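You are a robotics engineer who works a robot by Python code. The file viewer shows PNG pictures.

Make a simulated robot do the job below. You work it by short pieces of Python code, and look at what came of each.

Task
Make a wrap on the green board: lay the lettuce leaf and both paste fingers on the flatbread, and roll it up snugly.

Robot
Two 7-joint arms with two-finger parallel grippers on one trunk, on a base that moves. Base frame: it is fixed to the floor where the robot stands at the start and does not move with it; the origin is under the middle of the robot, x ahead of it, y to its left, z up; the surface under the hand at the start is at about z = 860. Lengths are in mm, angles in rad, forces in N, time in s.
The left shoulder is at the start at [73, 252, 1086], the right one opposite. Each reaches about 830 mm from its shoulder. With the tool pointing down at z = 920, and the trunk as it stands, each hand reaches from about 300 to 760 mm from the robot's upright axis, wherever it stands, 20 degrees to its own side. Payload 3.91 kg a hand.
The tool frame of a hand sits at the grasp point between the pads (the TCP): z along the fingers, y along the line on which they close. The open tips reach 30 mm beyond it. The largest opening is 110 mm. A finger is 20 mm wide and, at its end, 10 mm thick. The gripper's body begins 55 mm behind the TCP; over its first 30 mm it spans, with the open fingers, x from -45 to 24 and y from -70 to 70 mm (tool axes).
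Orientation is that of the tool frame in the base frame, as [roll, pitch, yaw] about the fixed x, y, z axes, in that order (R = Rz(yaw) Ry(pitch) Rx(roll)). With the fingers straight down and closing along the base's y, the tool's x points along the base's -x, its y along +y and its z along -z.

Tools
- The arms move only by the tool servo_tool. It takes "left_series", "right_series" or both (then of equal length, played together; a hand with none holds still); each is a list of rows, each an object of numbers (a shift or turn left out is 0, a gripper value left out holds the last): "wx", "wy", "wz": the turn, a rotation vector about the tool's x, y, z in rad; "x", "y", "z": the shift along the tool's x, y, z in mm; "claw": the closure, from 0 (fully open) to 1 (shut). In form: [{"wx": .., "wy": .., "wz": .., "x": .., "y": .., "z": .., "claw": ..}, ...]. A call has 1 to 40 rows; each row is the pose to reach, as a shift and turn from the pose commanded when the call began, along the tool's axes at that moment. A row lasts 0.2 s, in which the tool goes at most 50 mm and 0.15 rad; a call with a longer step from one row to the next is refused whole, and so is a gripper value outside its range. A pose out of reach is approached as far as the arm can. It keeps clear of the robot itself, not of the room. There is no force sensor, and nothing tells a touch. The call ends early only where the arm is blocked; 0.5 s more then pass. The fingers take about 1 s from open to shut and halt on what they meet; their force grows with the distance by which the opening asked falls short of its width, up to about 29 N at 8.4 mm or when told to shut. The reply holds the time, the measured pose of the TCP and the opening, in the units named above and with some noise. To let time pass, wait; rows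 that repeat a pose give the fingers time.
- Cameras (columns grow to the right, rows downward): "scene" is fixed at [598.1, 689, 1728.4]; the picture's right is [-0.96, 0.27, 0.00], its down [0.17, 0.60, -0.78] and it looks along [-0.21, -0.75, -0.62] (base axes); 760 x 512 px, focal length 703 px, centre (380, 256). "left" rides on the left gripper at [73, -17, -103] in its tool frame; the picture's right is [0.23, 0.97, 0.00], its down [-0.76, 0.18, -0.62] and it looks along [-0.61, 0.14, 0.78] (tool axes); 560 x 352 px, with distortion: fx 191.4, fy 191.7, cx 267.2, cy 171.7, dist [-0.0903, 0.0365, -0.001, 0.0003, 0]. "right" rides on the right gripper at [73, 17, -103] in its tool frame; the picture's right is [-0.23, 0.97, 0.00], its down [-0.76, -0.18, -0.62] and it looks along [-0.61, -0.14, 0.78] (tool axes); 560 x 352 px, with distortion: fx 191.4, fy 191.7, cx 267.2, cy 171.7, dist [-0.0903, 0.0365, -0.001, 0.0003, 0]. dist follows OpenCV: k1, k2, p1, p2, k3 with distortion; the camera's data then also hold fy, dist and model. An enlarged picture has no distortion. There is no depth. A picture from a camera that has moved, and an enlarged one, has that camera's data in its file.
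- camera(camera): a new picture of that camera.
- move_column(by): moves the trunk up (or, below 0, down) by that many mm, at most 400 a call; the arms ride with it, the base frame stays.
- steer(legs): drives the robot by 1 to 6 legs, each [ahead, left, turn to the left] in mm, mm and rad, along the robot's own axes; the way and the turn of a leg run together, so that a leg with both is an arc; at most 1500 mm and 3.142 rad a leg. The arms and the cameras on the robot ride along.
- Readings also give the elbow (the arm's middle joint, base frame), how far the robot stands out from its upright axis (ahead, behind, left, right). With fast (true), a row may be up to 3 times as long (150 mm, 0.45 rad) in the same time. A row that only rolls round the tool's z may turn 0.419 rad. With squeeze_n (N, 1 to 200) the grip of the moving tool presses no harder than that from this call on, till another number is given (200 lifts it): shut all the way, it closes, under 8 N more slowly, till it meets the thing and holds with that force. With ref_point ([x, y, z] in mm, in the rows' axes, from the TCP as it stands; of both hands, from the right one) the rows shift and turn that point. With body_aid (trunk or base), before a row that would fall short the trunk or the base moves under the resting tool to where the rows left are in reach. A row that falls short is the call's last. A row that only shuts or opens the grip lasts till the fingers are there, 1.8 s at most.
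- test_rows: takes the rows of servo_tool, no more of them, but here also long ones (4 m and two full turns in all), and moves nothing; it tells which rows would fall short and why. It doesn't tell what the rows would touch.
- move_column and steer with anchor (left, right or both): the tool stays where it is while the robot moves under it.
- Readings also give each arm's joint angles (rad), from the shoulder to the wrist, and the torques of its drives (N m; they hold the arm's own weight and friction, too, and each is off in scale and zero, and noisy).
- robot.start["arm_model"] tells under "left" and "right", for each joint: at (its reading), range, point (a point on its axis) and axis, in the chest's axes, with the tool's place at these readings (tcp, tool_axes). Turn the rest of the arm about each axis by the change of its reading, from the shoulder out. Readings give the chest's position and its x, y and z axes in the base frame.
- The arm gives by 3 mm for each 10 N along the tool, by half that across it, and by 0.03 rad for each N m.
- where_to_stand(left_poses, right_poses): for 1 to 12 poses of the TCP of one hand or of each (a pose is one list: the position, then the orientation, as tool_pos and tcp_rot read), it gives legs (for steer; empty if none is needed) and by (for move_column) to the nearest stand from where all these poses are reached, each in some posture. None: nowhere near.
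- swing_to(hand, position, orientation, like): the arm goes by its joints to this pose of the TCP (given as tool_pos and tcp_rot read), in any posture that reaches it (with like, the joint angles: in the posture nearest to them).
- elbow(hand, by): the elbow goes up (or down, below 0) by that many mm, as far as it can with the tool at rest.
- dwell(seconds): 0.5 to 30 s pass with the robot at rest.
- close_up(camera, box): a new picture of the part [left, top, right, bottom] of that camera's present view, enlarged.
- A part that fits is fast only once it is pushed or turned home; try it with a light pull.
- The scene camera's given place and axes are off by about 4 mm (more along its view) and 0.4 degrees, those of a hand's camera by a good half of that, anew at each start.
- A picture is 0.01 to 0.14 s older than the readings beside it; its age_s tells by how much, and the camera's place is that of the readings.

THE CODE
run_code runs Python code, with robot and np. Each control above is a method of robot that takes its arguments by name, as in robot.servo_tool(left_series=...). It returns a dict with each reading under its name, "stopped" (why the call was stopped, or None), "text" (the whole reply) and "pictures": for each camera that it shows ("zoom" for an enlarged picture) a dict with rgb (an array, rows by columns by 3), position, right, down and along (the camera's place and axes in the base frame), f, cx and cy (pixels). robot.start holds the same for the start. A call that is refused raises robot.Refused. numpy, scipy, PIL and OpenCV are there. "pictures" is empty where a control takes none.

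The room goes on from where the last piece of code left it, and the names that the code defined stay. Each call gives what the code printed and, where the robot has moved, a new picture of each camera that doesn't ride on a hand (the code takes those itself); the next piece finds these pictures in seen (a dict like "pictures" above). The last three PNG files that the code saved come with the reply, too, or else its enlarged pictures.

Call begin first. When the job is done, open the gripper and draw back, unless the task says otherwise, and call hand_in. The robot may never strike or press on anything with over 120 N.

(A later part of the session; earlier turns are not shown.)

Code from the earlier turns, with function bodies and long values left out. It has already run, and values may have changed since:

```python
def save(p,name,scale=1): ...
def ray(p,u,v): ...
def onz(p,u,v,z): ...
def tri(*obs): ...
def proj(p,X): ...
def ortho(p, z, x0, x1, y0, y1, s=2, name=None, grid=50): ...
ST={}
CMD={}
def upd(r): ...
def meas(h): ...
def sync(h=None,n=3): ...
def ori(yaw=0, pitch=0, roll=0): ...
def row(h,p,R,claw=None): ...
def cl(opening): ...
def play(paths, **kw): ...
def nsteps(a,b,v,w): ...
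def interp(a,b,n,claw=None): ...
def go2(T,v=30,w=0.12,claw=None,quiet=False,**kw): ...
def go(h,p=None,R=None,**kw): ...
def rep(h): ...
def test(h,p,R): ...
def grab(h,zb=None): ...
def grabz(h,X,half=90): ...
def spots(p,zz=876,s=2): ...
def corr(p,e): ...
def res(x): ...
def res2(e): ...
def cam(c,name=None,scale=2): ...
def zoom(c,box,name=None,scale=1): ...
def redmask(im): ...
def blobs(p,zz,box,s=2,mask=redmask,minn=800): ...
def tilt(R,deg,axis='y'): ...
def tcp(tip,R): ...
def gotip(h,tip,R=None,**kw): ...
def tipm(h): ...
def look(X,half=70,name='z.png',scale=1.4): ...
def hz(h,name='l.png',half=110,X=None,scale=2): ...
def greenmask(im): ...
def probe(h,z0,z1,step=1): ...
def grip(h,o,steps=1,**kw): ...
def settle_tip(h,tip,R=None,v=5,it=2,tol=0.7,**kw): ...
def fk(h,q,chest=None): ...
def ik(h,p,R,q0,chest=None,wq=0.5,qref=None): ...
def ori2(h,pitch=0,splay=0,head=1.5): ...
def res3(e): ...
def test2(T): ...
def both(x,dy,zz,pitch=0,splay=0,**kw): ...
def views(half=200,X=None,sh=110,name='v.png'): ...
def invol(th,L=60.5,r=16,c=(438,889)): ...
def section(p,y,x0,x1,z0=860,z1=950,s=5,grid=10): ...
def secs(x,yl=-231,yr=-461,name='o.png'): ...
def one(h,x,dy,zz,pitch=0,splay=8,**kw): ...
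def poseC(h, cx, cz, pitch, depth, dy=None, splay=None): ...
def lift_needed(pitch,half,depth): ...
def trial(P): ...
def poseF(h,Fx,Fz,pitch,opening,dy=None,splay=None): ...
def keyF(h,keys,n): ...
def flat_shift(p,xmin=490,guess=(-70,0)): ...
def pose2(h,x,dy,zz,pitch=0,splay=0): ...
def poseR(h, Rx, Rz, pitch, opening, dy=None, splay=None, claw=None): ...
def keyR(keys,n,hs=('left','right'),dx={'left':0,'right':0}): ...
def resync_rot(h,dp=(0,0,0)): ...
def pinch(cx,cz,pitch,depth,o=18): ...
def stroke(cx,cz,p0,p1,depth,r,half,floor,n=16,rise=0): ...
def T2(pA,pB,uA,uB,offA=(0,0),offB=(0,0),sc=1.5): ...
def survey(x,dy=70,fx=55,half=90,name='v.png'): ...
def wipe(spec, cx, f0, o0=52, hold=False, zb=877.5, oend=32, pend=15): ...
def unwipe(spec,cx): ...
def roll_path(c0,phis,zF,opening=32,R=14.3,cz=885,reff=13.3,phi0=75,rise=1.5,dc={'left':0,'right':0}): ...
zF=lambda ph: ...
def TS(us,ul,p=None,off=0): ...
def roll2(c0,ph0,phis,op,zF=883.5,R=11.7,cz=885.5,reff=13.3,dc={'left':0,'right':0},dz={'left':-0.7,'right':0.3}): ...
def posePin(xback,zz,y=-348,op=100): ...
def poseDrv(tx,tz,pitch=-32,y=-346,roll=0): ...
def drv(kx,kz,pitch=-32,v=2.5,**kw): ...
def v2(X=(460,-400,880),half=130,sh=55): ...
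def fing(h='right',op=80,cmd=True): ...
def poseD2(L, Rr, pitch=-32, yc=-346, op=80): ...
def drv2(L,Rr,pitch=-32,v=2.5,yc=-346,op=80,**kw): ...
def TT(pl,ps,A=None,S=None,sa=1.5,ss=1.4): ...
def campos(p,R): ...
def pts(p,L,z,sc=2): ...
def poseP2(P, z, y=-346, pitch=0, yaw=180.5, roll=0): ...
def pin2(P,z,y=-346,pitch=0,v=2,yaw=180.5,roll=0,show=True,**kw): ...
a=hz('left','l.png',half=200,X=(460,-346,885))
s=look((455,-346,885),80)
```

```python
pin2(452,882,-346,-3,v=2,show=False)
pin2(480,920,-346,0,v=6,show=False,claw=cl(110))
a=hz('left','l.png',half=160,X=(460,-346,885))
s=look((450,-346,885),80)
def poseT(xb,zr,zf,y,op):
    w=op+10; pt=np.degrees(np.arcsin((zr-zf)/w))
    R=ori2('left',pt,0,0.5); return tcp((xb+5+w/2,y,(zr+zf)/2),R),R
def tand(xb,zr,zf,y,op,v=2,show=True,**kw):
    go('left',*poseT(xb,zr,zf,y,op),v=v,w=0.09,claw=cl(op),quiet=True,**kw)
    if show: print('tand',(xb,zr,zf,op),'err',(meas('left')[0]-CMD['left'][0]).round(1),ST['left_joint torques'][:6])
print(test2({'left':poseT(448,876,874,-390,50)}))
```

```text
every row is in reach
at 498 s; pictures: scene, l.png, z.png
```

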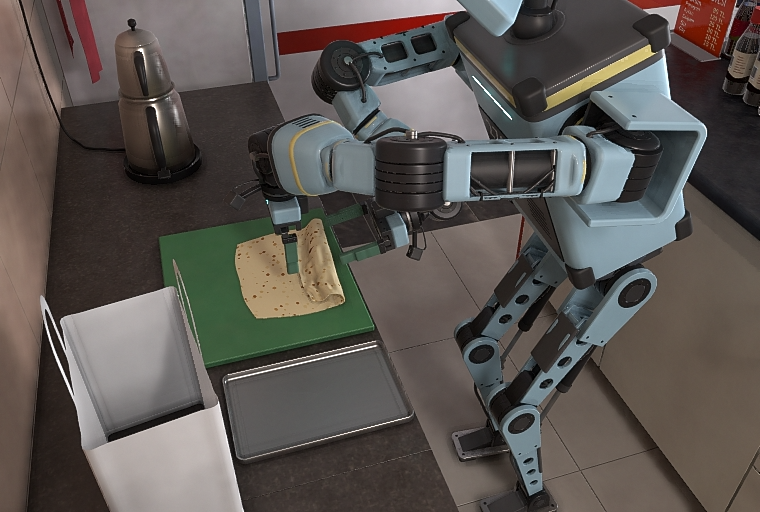

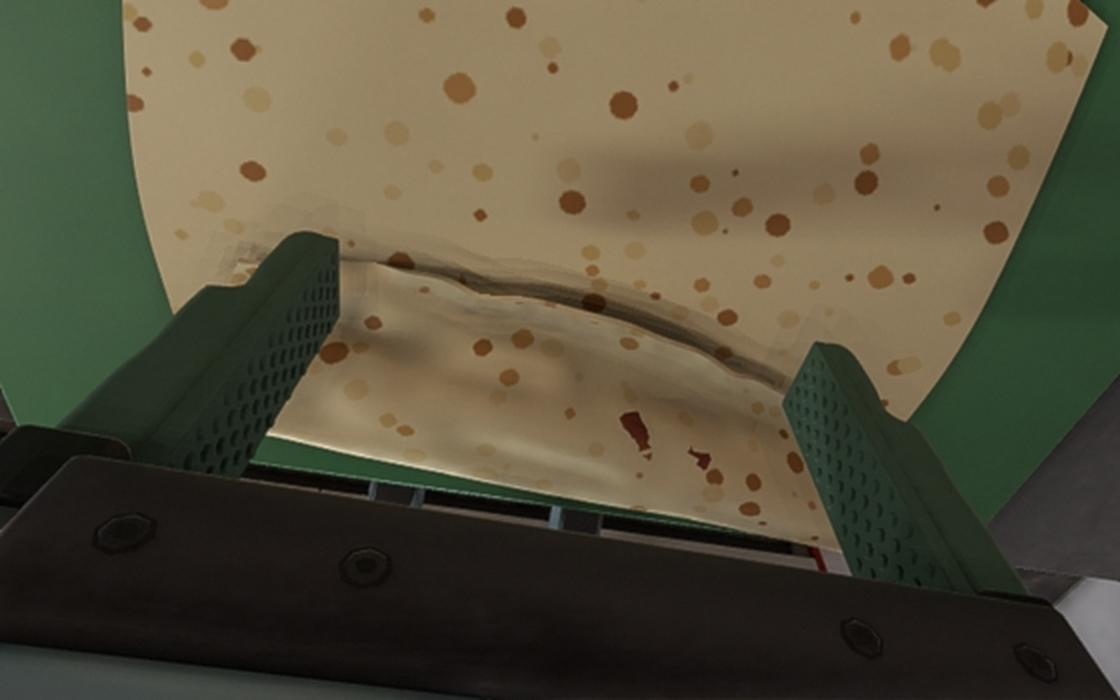

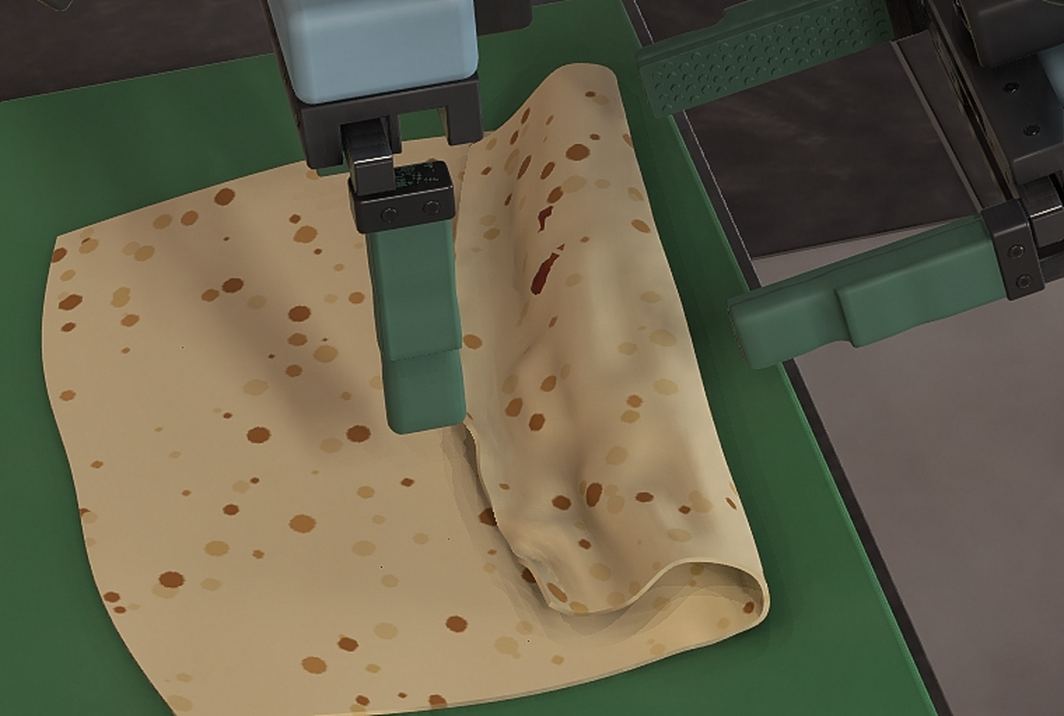

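```python
for n,pl,ps in [('bumpB',(634,428),(545,272)),('bumpB2',(702,458),(544,217)),('tailspot',(629,343),(472,342)),('L1',(373,323),(562,503)),('L2',(333,352),(594,494)),('f1',(509,377),(548,383)),('f2',(570,413),(553,322)),('v',(483,347),(537,422)),('v2',(522,339),(514,407)),('R1',(715,478),(555,195)),('top',(405,430),(634,401)),('top2',(357,390),(617,456))]:
    print(n,TT(pl,ps,sa=2))
print('edge',pts(a,[(340,260),(380,264),(440,283),(470,293),(550,300),(640,327),(720,362),(785,392)],880))
print('back',[onz(s,u/1.4,v/1.4,888).round(0) for u,v in [(768,600),(727,470),(670,270),(640,165)]])
tand(470,922,922,-388,45,v=10,show=False)
tand(448,905,904,-388,45,v=6,show=False)
a=hz('left','l.png',half=160,X=(450,-375,885))
s=look((450,-346,885),80)
```

```text
bumpB (array([ 441.3, -374.1,  893.2]), [1.1, 1.1])
bumpB2 (array([ 435.8, -399.3,  894.5]), [0.2, 0.2])
tailspot (array([ 465. , -366.5,  879.3]), [0.3, 0.3])
L1 (array([ 455.3, -287. ,  881.3]), [0.6, 0.6])
L2 (array([ 447.9, -277.7,  890.3]), [0.8, 0.8])
f1 (array([ 449.5, -330.9,  888.3]), [0.5, 0.5])
f2 (array([ 443.2, -352. ,  892.8]), [0.4, 0.4])
v (array([ 455.1, -321.3,  882.9]), [0.6, 0.6])
v2 (array([ 459.4, -332.8,  880.4]), [0.4, 0.4])
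R1 (array([ 430.9, -405.1,  897.6]), [0.0, 0.0])
top (array([ 430.5, -302. ,  900. ]), [0.6, 0.6])
top2 (array([ 439.1, -286. ,  895.1]), [0.6, 0.6])
edge [[474.0, -277.0], [475.0, -288.0], [473.0, -306.0], [472.0, -315.0], [475.0, -339.0], [472.0, -368.0], [465.0, -397.0], [459.0, -423.0]]
back [array([ 411., -225.,  888.]), array([ 409., -280.,  888.]), array([ 404., -372.,  888.]), array([ 401., -425.,  888.])]
at 504 s; pictures: scene, l.png, z.png
```

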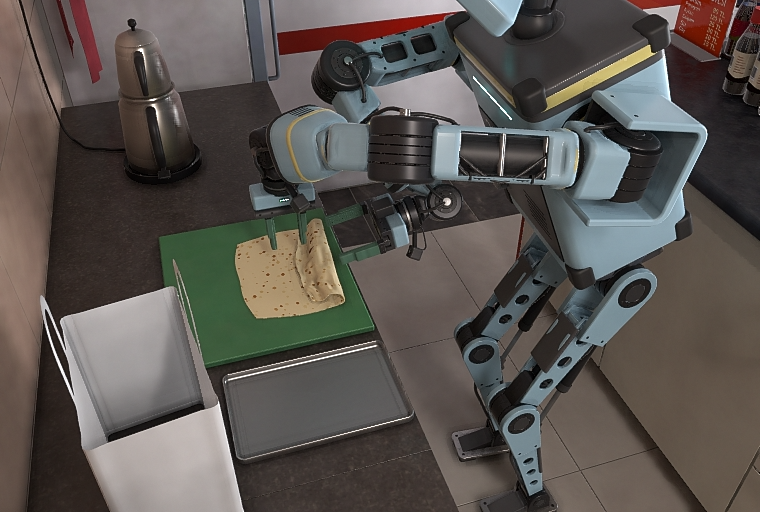

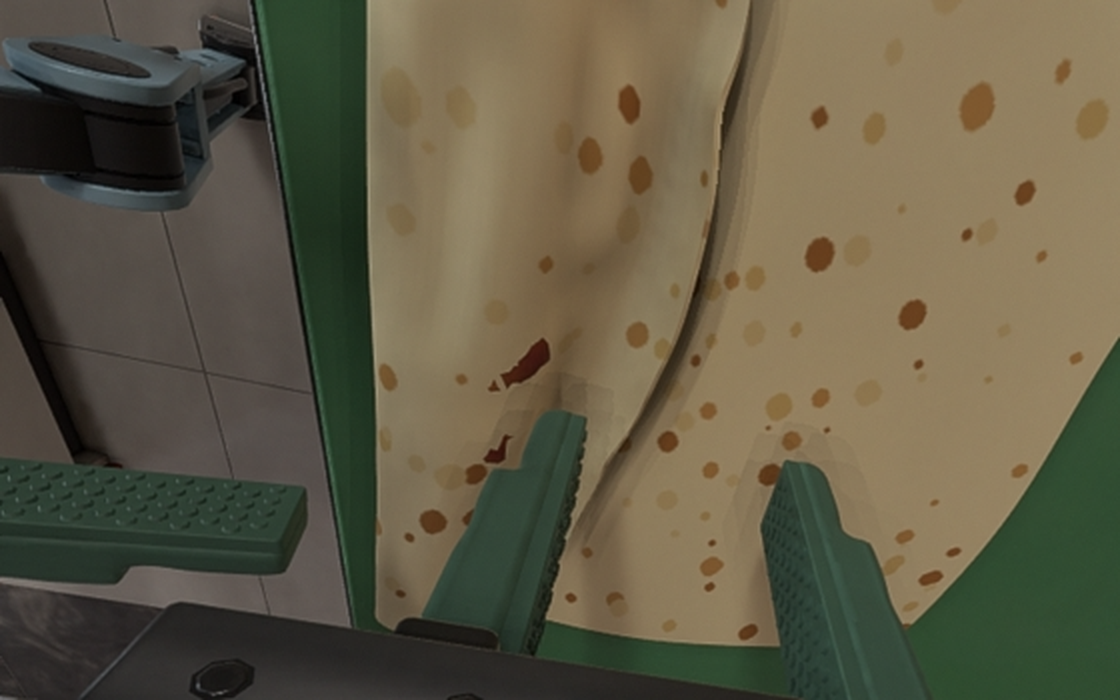

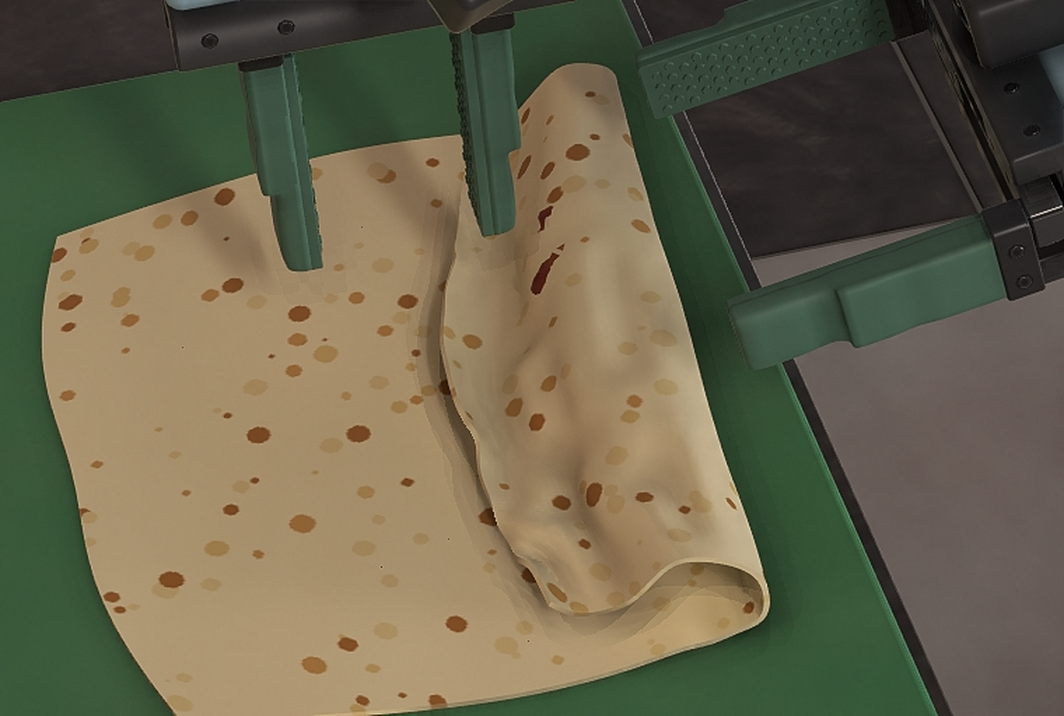

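```python
tand(446,886,884,-388,45,v=4,show=False)
tand(446,875.2,872.9,-388,45,v=1.5)
for k in range(1,4):
    tand(446-4*k,875.2,872.9,-388,45+4*k,v=2.5)
a=hz('left','l.png',half=160,X=(450,-375,885))
s=look((450,-346,885),80)
```

```text
tand (446, 875.2, 872.9, 45) err [0.5 2.  2. ] [18.65, 0.09, 6.94, -2.04, -0.21, -0.11]
tand (442, 875.2, 872.9, 49) err [0.9 0.7 2.3] [19.4, 0.39, 7.48, -2.32, -0.01, -0.23]
tand (438, 875.2, 872.9, 53) err [0.  1.2 1.2] [18.4, -0.59, 7.04, -1.89, 0.2, -0.24]
tand (434, 875.2, 872.9, 57) err [1.2 1.4 0.6] [19.18, 0.18, 6.88, -2.52, 0.07, -0.25]
at 509 s; pictures: scene, l.png, z.png
```

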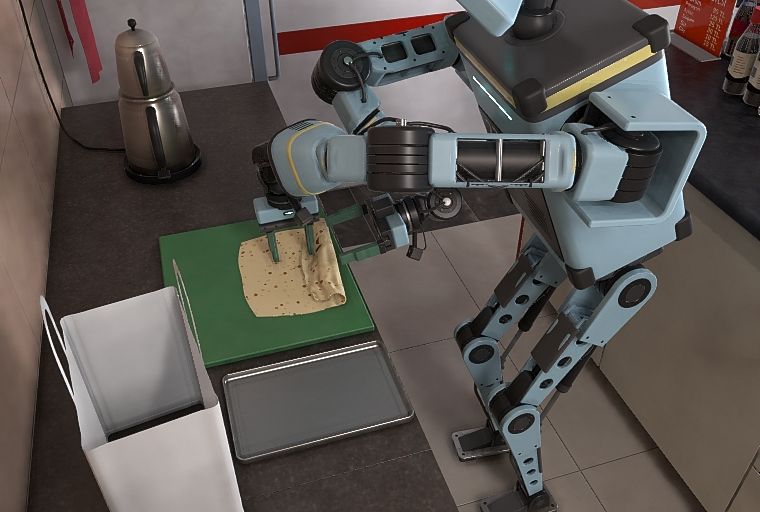

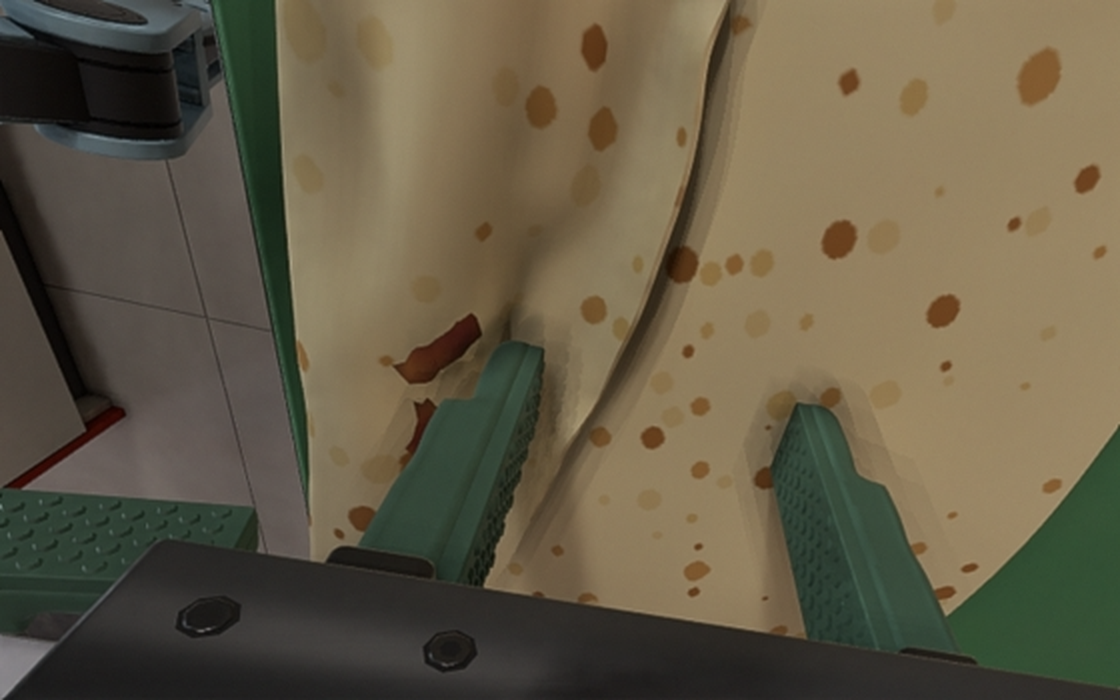

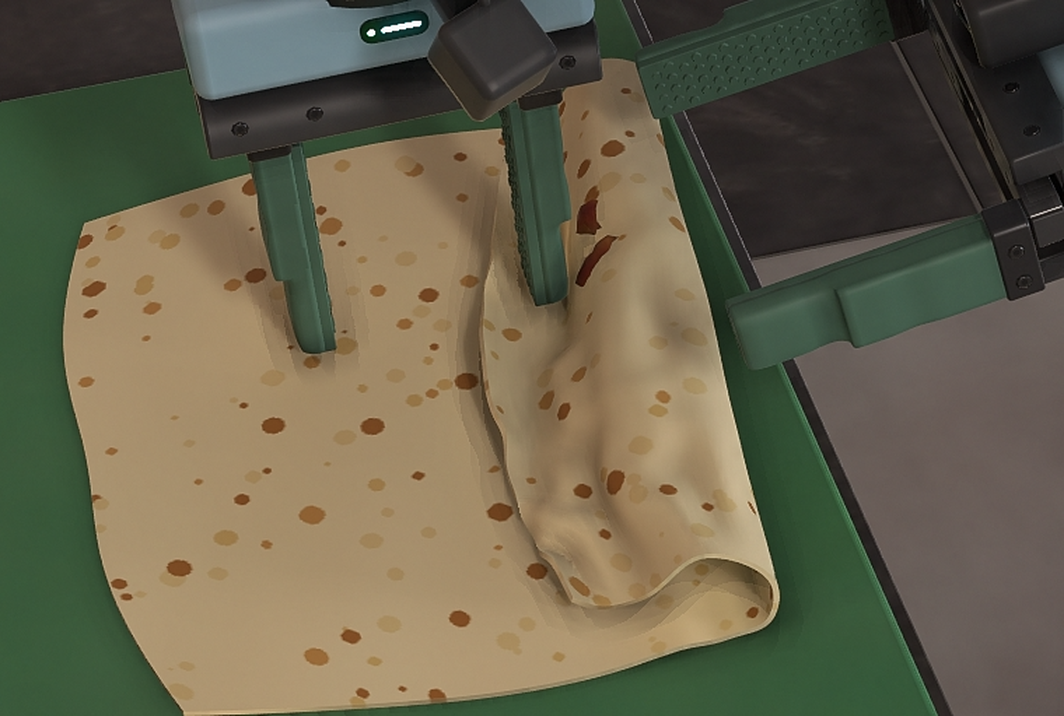

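```python
tand(434,875.6,871.6,-388,57,v=1.5)
for k in range(1,4):
    tand(434,875.6,871.6,-388,57+4*k,v=2.5)
a=hz('left','l.png',half=160,X=(450,-375,885))
s=look((450,-346,885),80)
```

```text
tand (434, 875.6, 871.6, 57) err [1.6 1.9 2.3] [17.71, -0.81, 6.18, -2.55, 0.09, -0.22]
tand (434, 875.6, 871.6, 61) err [0.3 1.4 2.2] [18.34, 0.39, 5.83, -2.22, -0.3, 0.29]
tand (434, 875.6, 871.6, 65) err [0.1 0.4 1.9] [17.83, 0.68, 5.79, -2.71, -0.3, 0.12]
tand (434, 875.6, 871.6, 69) err [-1.3  0.4  2.5] [17.67, 0.06, 6.03, -2.87, -0.19, 0.23]
at 512 s; pictures: scene, l.png, z.png
```

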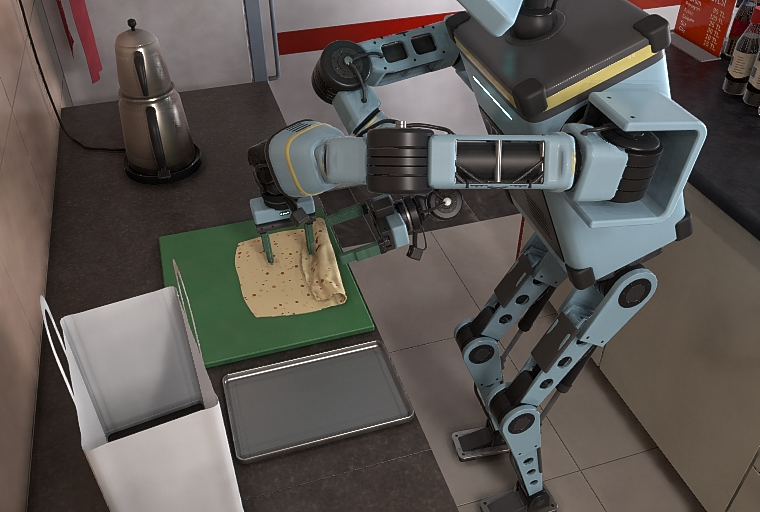

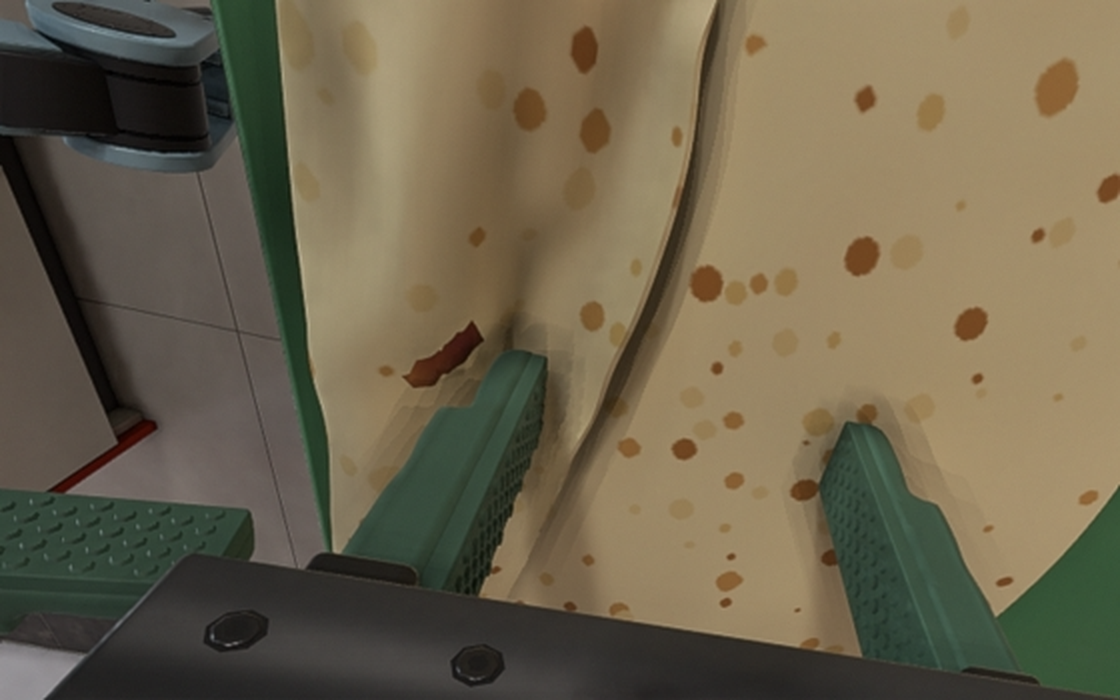

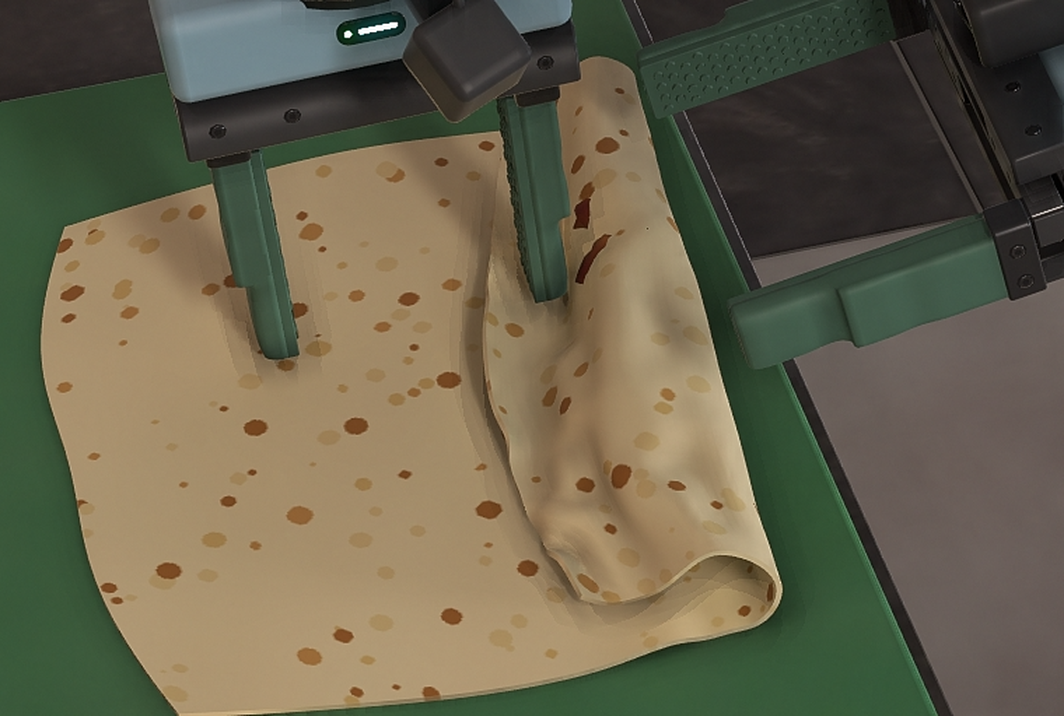

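```python
print('back scene',[onz(s,u/1.4,v/1.4,888).round(0) for u,v in [(781,595),(738,440),(700,280),(675,220),(655,160)]])
print('back left',pts(a,[(277,0),(292,200),(310,380),(328,470),(332,550)],890))
for n,pl,ps in [('bumpB',(445,355),(593,258)),('tailspot',(592,316),(514,330)),('f1',(529,108),(581,370)),('f2',(477,236),(589,314)),('v',(584,49),(565,405)),('v2',(595,130),(550,397)),('top',(422,297),(608,269)),('s',(385,371),(621,229))]:
    print(n,TT(pl,ps,sa=2))
print('edge',pts(a,[(715,0),(695,130),(655,280),(600,410),(540,540)],880))
b=hz('right','r.png',half=200,X=(410,-346,890))
```

```text
back scene [array([ 407., -226.,  888.]), array([ 403., -292.,  888.]), array([ 397., -365.,  888.]), array([ 397., -395.,  888.]), array([ 397., -426.,  888.])]
back left [[402.0, -326.0], [399.0, -355.0], [397.0, -391.0], [398.0, -414.0], [396.0, -440.0]]
bumpB (array([ 426.6, -375.8,  894.5]), [0.7, 0.7])
tailspot (array([ 452.7, -365.9,  881.6]), [0.3, 0.3])
f1 (array([ 439.7, -331. ,  891. ]), [0.3, 0.3])
f2 (array([ 432.7, -351.8,  893.7]), [0.3, 0.3])
v (array([ 446.7, -321.6,  887.2]), [0.4, 0.4])
v2 (array([ 449. , -332.9,  881.8]), [0.4, 0.4])
top (array([ 424.7, -362.7,  899.7]), [0.7, 0.7])
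s (array([ 417.3, -378.9,  900.4]), [0.8, 0.8])
edge [[465.0, -311.0], [466.0, -329.0], [464.0, -356.0], [457.0, -388.0], [447.0, -432.0]]
at 512 s; pictures: r.png
```

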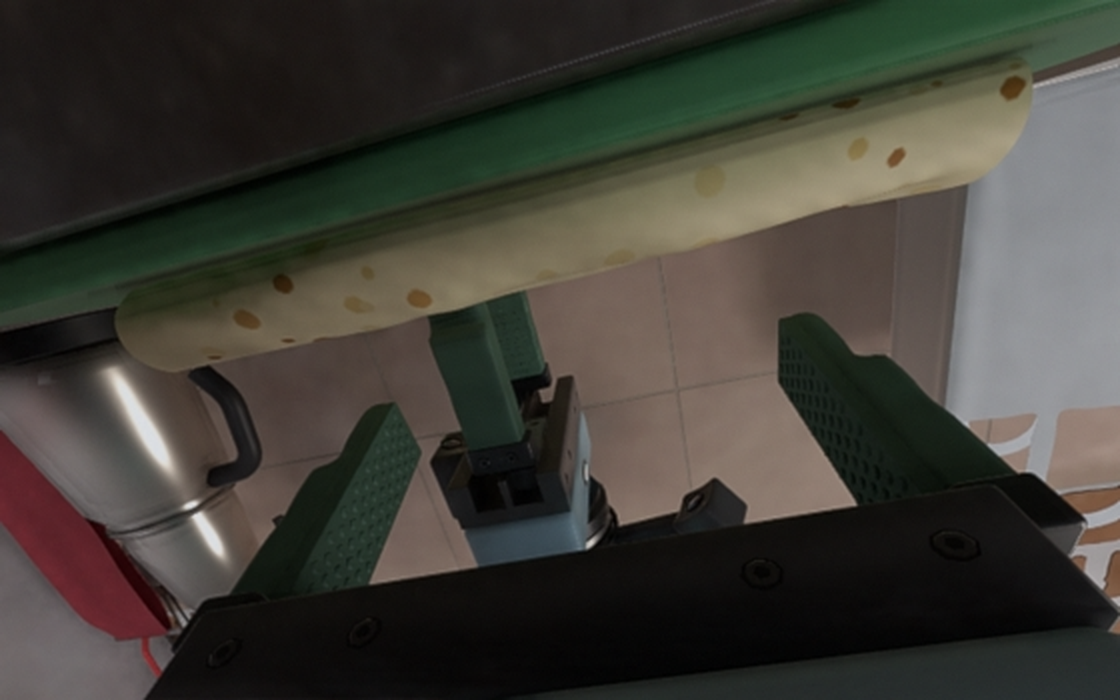

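```python
tand(434.5,876,871.4,-388,73,v=2.5)
tand(437,886,884,-388,73,v=2,show=False)
tand(446,905,904,-388,45,v=5,show=False)
tand(446,905,904,-298,45,v=10,show=False)
a=hz('left','l.png',half=200,X=(445,-310,885))
s=look((450,-346,885),80)
```

```text
tand (434.5, 876, 871.4, 73) err [0.3 1.4 2.4] [18.53, -0.36, 6.64, -2.71, -0.03, -0.06]
at 518 s; pictures: scene, l.png, z.png
```

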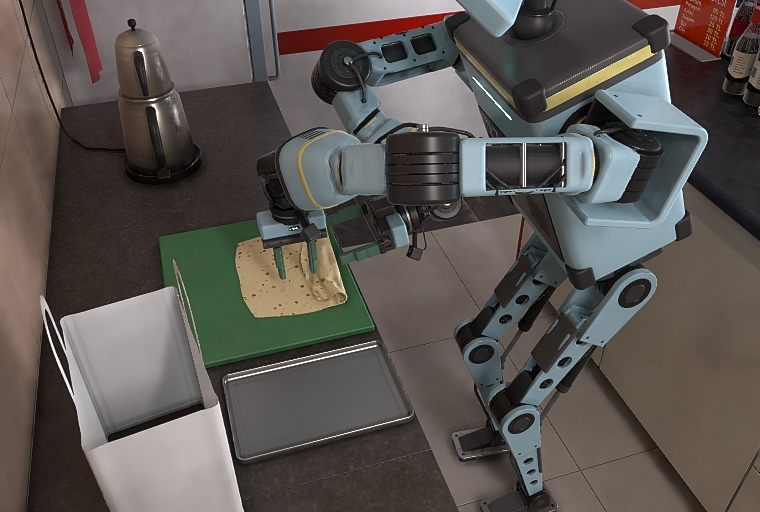

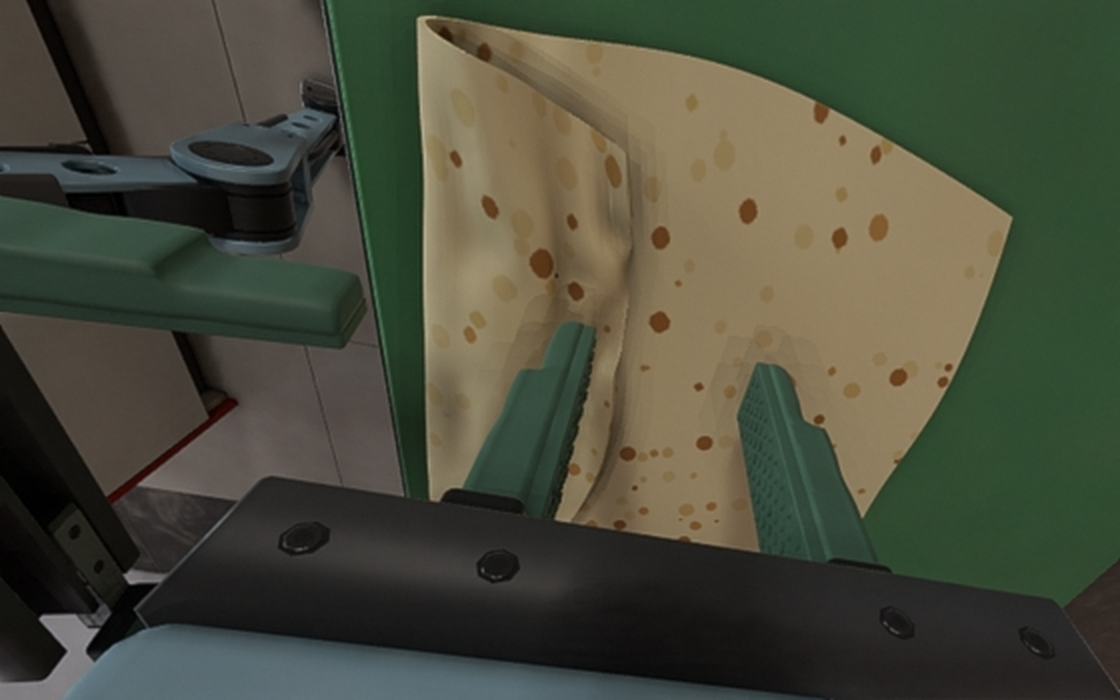

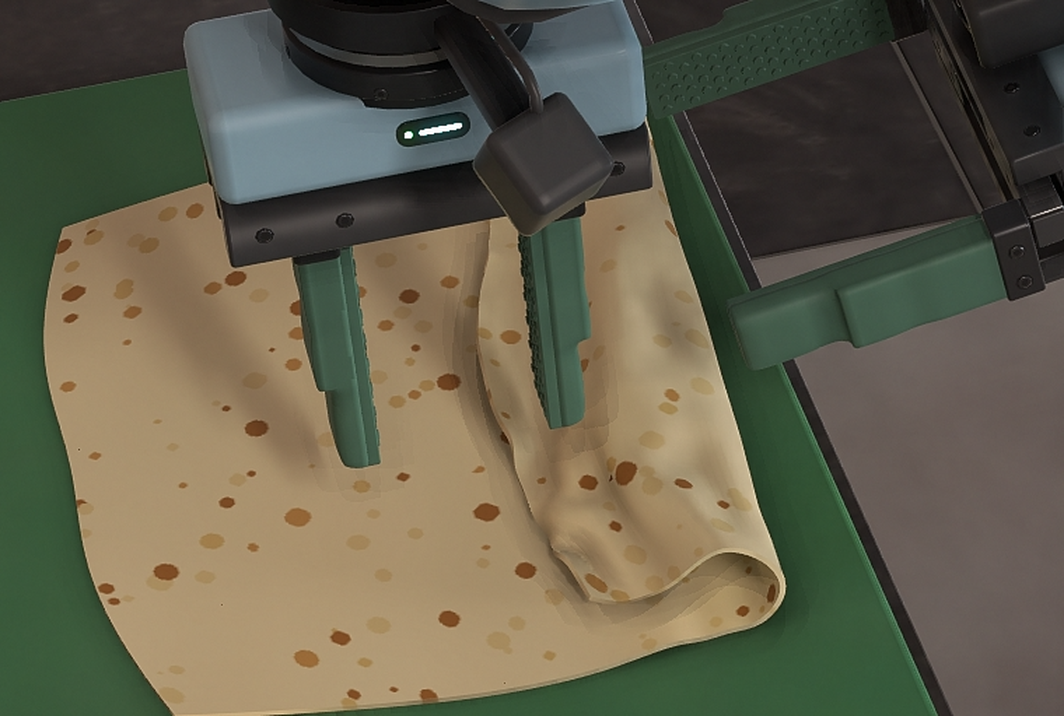

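```python
print(TT((556,275),(610,478),sa=2))
tand(445,886,883,-300,45,v=4,show=False)
tand(445,875.8,871.8,-300,45,v=1.5)
for k in range(1,5):
    tand(445-3*k,875.8,871.6,-300,45+4*k,v=2.5)
a=hz('left','l.png',half=200,X=(445,-310,885))
s=look((450,-346,885),80)
```

```text
(array([ 441.6, -280.8,  892.8]), [0.3, 0.3])
tand (445, 875.8, 871.8, 45) err [0.6 1.3 1.8] [17.77, 0.01, 6.65, -2.01, -0.12, 0.1]
tand (442, 875.8, 871.6, 49) err [1.1 1.6 2.8] [18.16, -0.26, 6.02, -1.56, -0.1, -0.01]
tand (439, 875.8, 871.6, 53) err [0.9 0.3 1.5] [18.08, -0.01, 5.69, -2.06, -0.09, -0.11]
tand (436, 875.8, 871.6, 57) err [-0.8  1.4  1.5] [18.3, 0.36, 6.35, -1.39, 0.03, -0.23]
tand (433, 875.8, 871.6, 61) err [0.5 0.8 2.5] [18.08, 0.68, 5.82, -1.87, -0.29, -0.28]
at 524 s; pictures: scene, l.png, z.png
```

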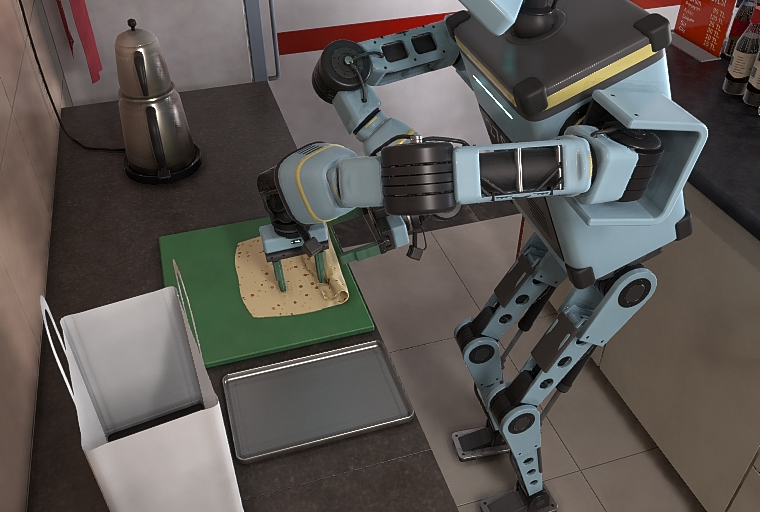

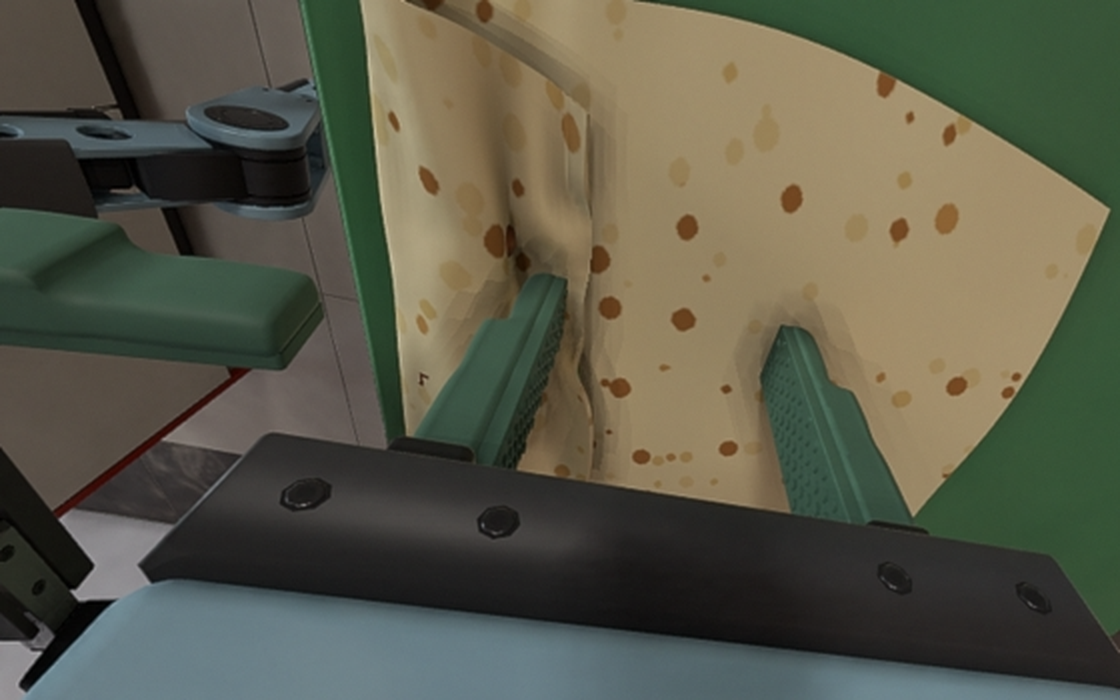

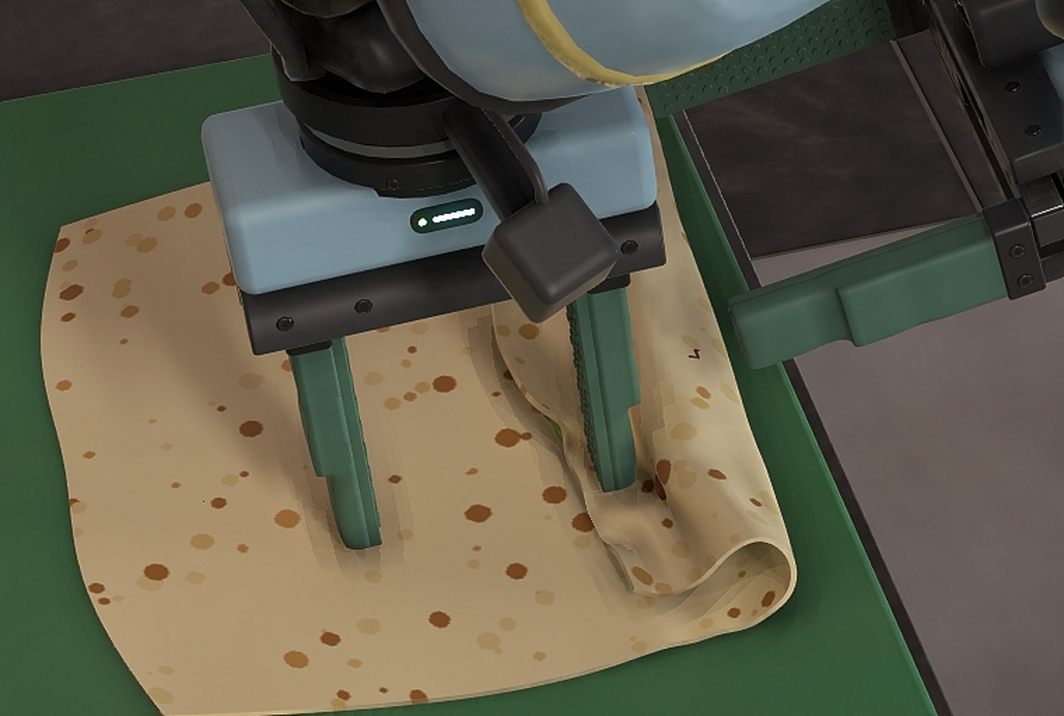

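```python
tand(435,886,883,-300,61,v=2,show=False)
tand(460,915,915,-320,70,v=6,show=False)
go('left',*poseP2(490,920,-346),v=10,w=0.09,claw=cl(100),quiet=True)
drv2((423,912),(421,912),pitch=-78,v=6,op=110)
a=hz('left','l.png',half=160,X=(445,-346,885))
s=look((440,-346,885),80)
```

```text
(423, 912) (421, 912) err [-1.   0.4 -2.1] meas [[422.2, -285.7, 909.8], [419.8, -405.7, 910.2]]
at 533 s; pictures: scene, l.png, z.png
```

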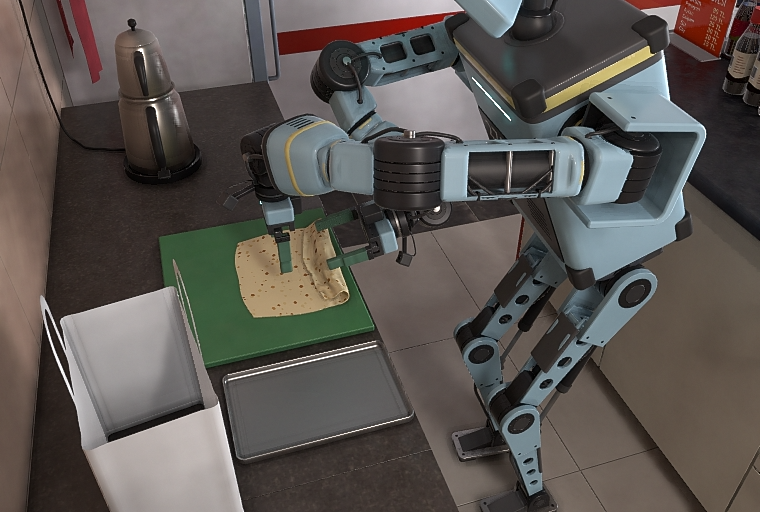

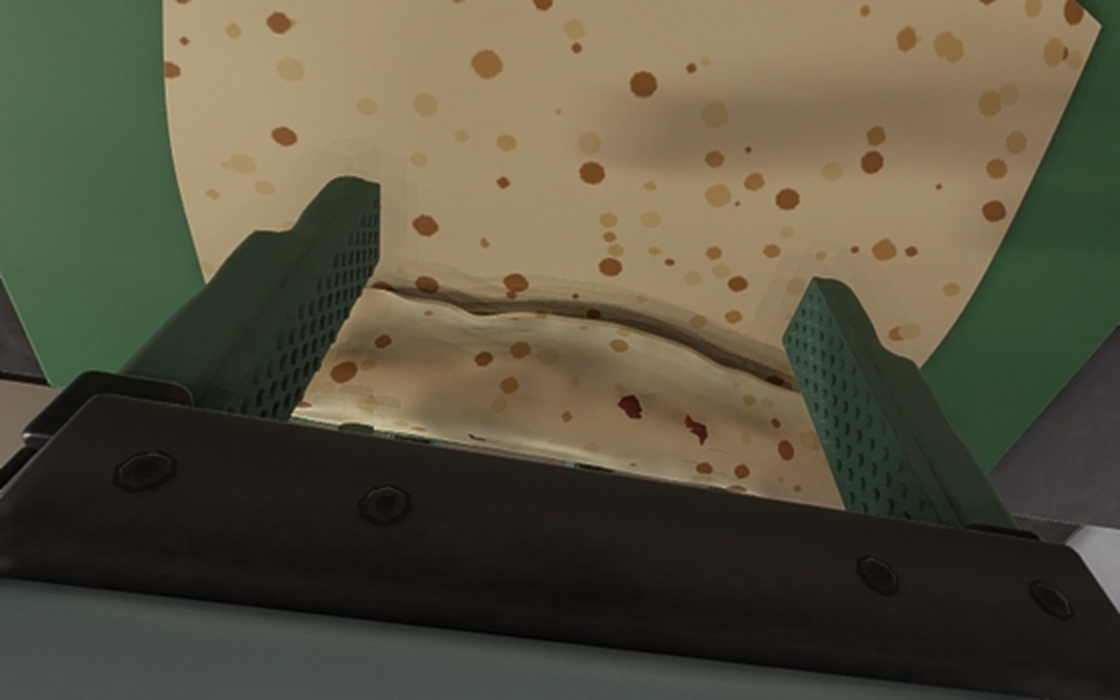

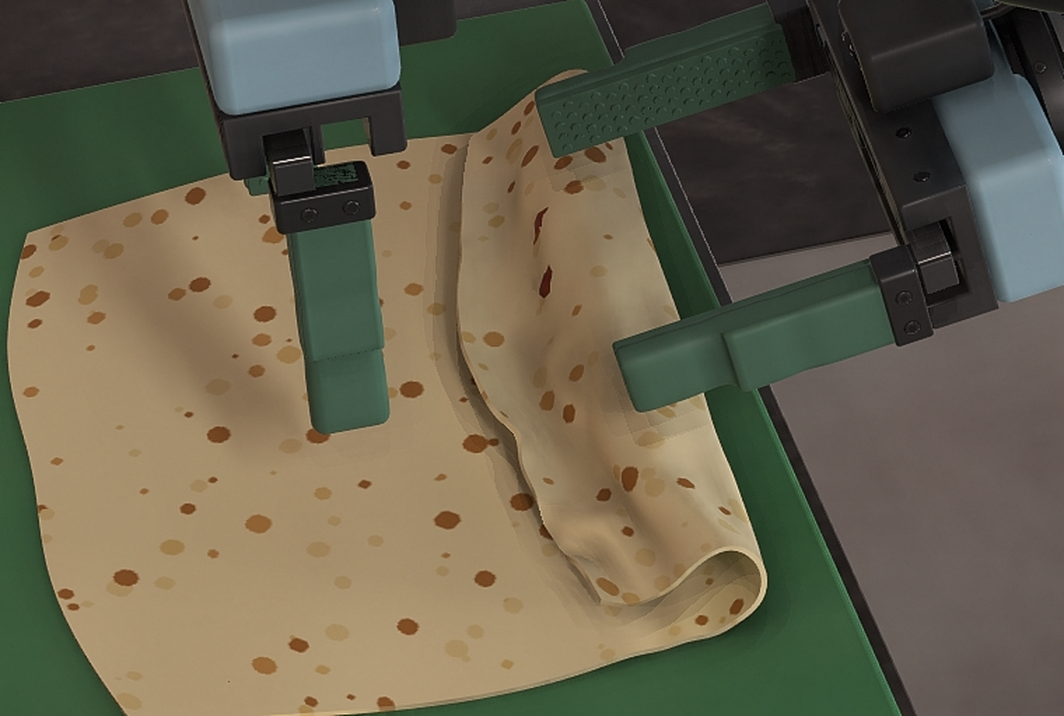

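```python
for n,pl,ps in [('bumpB',(630,406),(546,281)),('bumpB2',(697,428),(540,222)),('tailspot',(619,345),(493,339)),('L1',(383,341),(604,494)),('L2',(344,371),(630,478)),('f1',(509,385),(576,372)),('v',(484,358),(569,413)),('v2',(520,350),(547,400)),('R1',(704,468),(574,187)),('e1',(428,313),(548,482)),('flat',(610,267),(412,389))]:
    print(n,TT(pl,ps,sa=2))
print('edge',pts(a,[(372,287),(420,297),(450,304),(475,315),(550,314),(640,328),(700,349),(740,371),(797,391)],880))
print('back',[onz(s,u/1.4,v/1.4,888).round(0) for u,v in [(766,590),(725,450),(672,300),(640,200)]])
```

```text
bumpB (array([ 431.3, -371.9,  892.4]), [0.4, 0.4])
bumpB2 (array([ 427.5, -397.7,  894. ]), [0.6, 0.6])
tailspot (array([ 449.2, -363.6,  881.9]), [0.0, 0.0])
L1 (array([ 434.1, -285.1,  883.6]), [0.3, 0.3])
L2 (array([ 428.3, -275.9,  895.4]), [0.5, 0.5])
f1 (array([ 431.7, -329.2,  892.2]), [0.2, 0.2])
v (array([ 436.3, -319.3,  886. ]), [0.3, 0.3])
v2 (array([ 440.3, -330.7,  882.9]), [0.1, 0.1])
R1 (array([ 415.5, -403.3,  900.8]), [0.1, 0.1])
e1 (array([ 447. , -298.7,  880.3]), [0.0, 0.0])
flat (array([ 475.3, -354.2,  876.5]), [0.1, 0.1])
edge [[453.0, -280.0], [453.0, -296.0], [452.0, -305.0], [449.0, -314.0], [455.0, -338.0], [457.0, -369.0], [452.0, -392.0], [446.0, -409.0], [442.0, -433.0]]
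back [array([ 402., -229.,  888.]), array([ 398., -289.,  888.]), array([ 397., -359.,  888.]), array([ 395., -408.,  888.])]
at 533 s; pictures: none, as the robot has not moved
```

```python
def rk(L,Rr,pitch=-78,v=2.5):
    drv2(L,Rr,pitch=pitch,v=v,op=110); print('    tq',ST['right_joint torques'])
rk((423,903),(426,903),v=4)
rk((423,900),(426,899.5))
rk((423,898),(426,897.5))
rk((423,896.5),(426,896))
pin2(449,893,-346,0,v=6,claw=cl(70))
a=hz('left','l.png',half=200,X=(445,-346,885))
s=look((440,-346,885),80)
```

```text
(423, 903) (426, 903) err [ 0.7 -0.1 -2.7] meas [[424.1, -286.3, 900.2], [426.4, -406.3, 900.6]]
    tq [12.83, 0.3, 5.89, 1.1, -0.41, -0.81, 0.07]
(423, 900) (426, 899.5) err [ 1.  -0.4 -0.3] meas [[424.3, -286.6, 899.4], [426.8, -406.6, 899.8]]
    tq [12.21, -0.39, 6.01, 0.64, -0.41, -0.91, 0.06]
(423, 898) (426, 897.5) err [ 0.2 -1.1  0. ] meas [[423.5, -287.3, 897.7], [426.0, -407.3, 898.1]]
    tq [12.21, 0.21, 5.87, 1.02, -0.38, -0.96, 0.03]
(423, 896.5) (426, 896) err [ 0.7  0.5 -1.3] meas [[424.0, -285.7, 895.0], [426.5, -405.6, 895.3]]
    tq [11.58, -0.01, 5.51, 1.18, -0.28, -0.7, 0.01]
pin (449, 893) err [ 0.5  1.3 -0.6] [19.77, 0.68, 8.32, -1.98, -0.13, -0.14]
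at 538 s; pictures: scene, l.png, z.png
```

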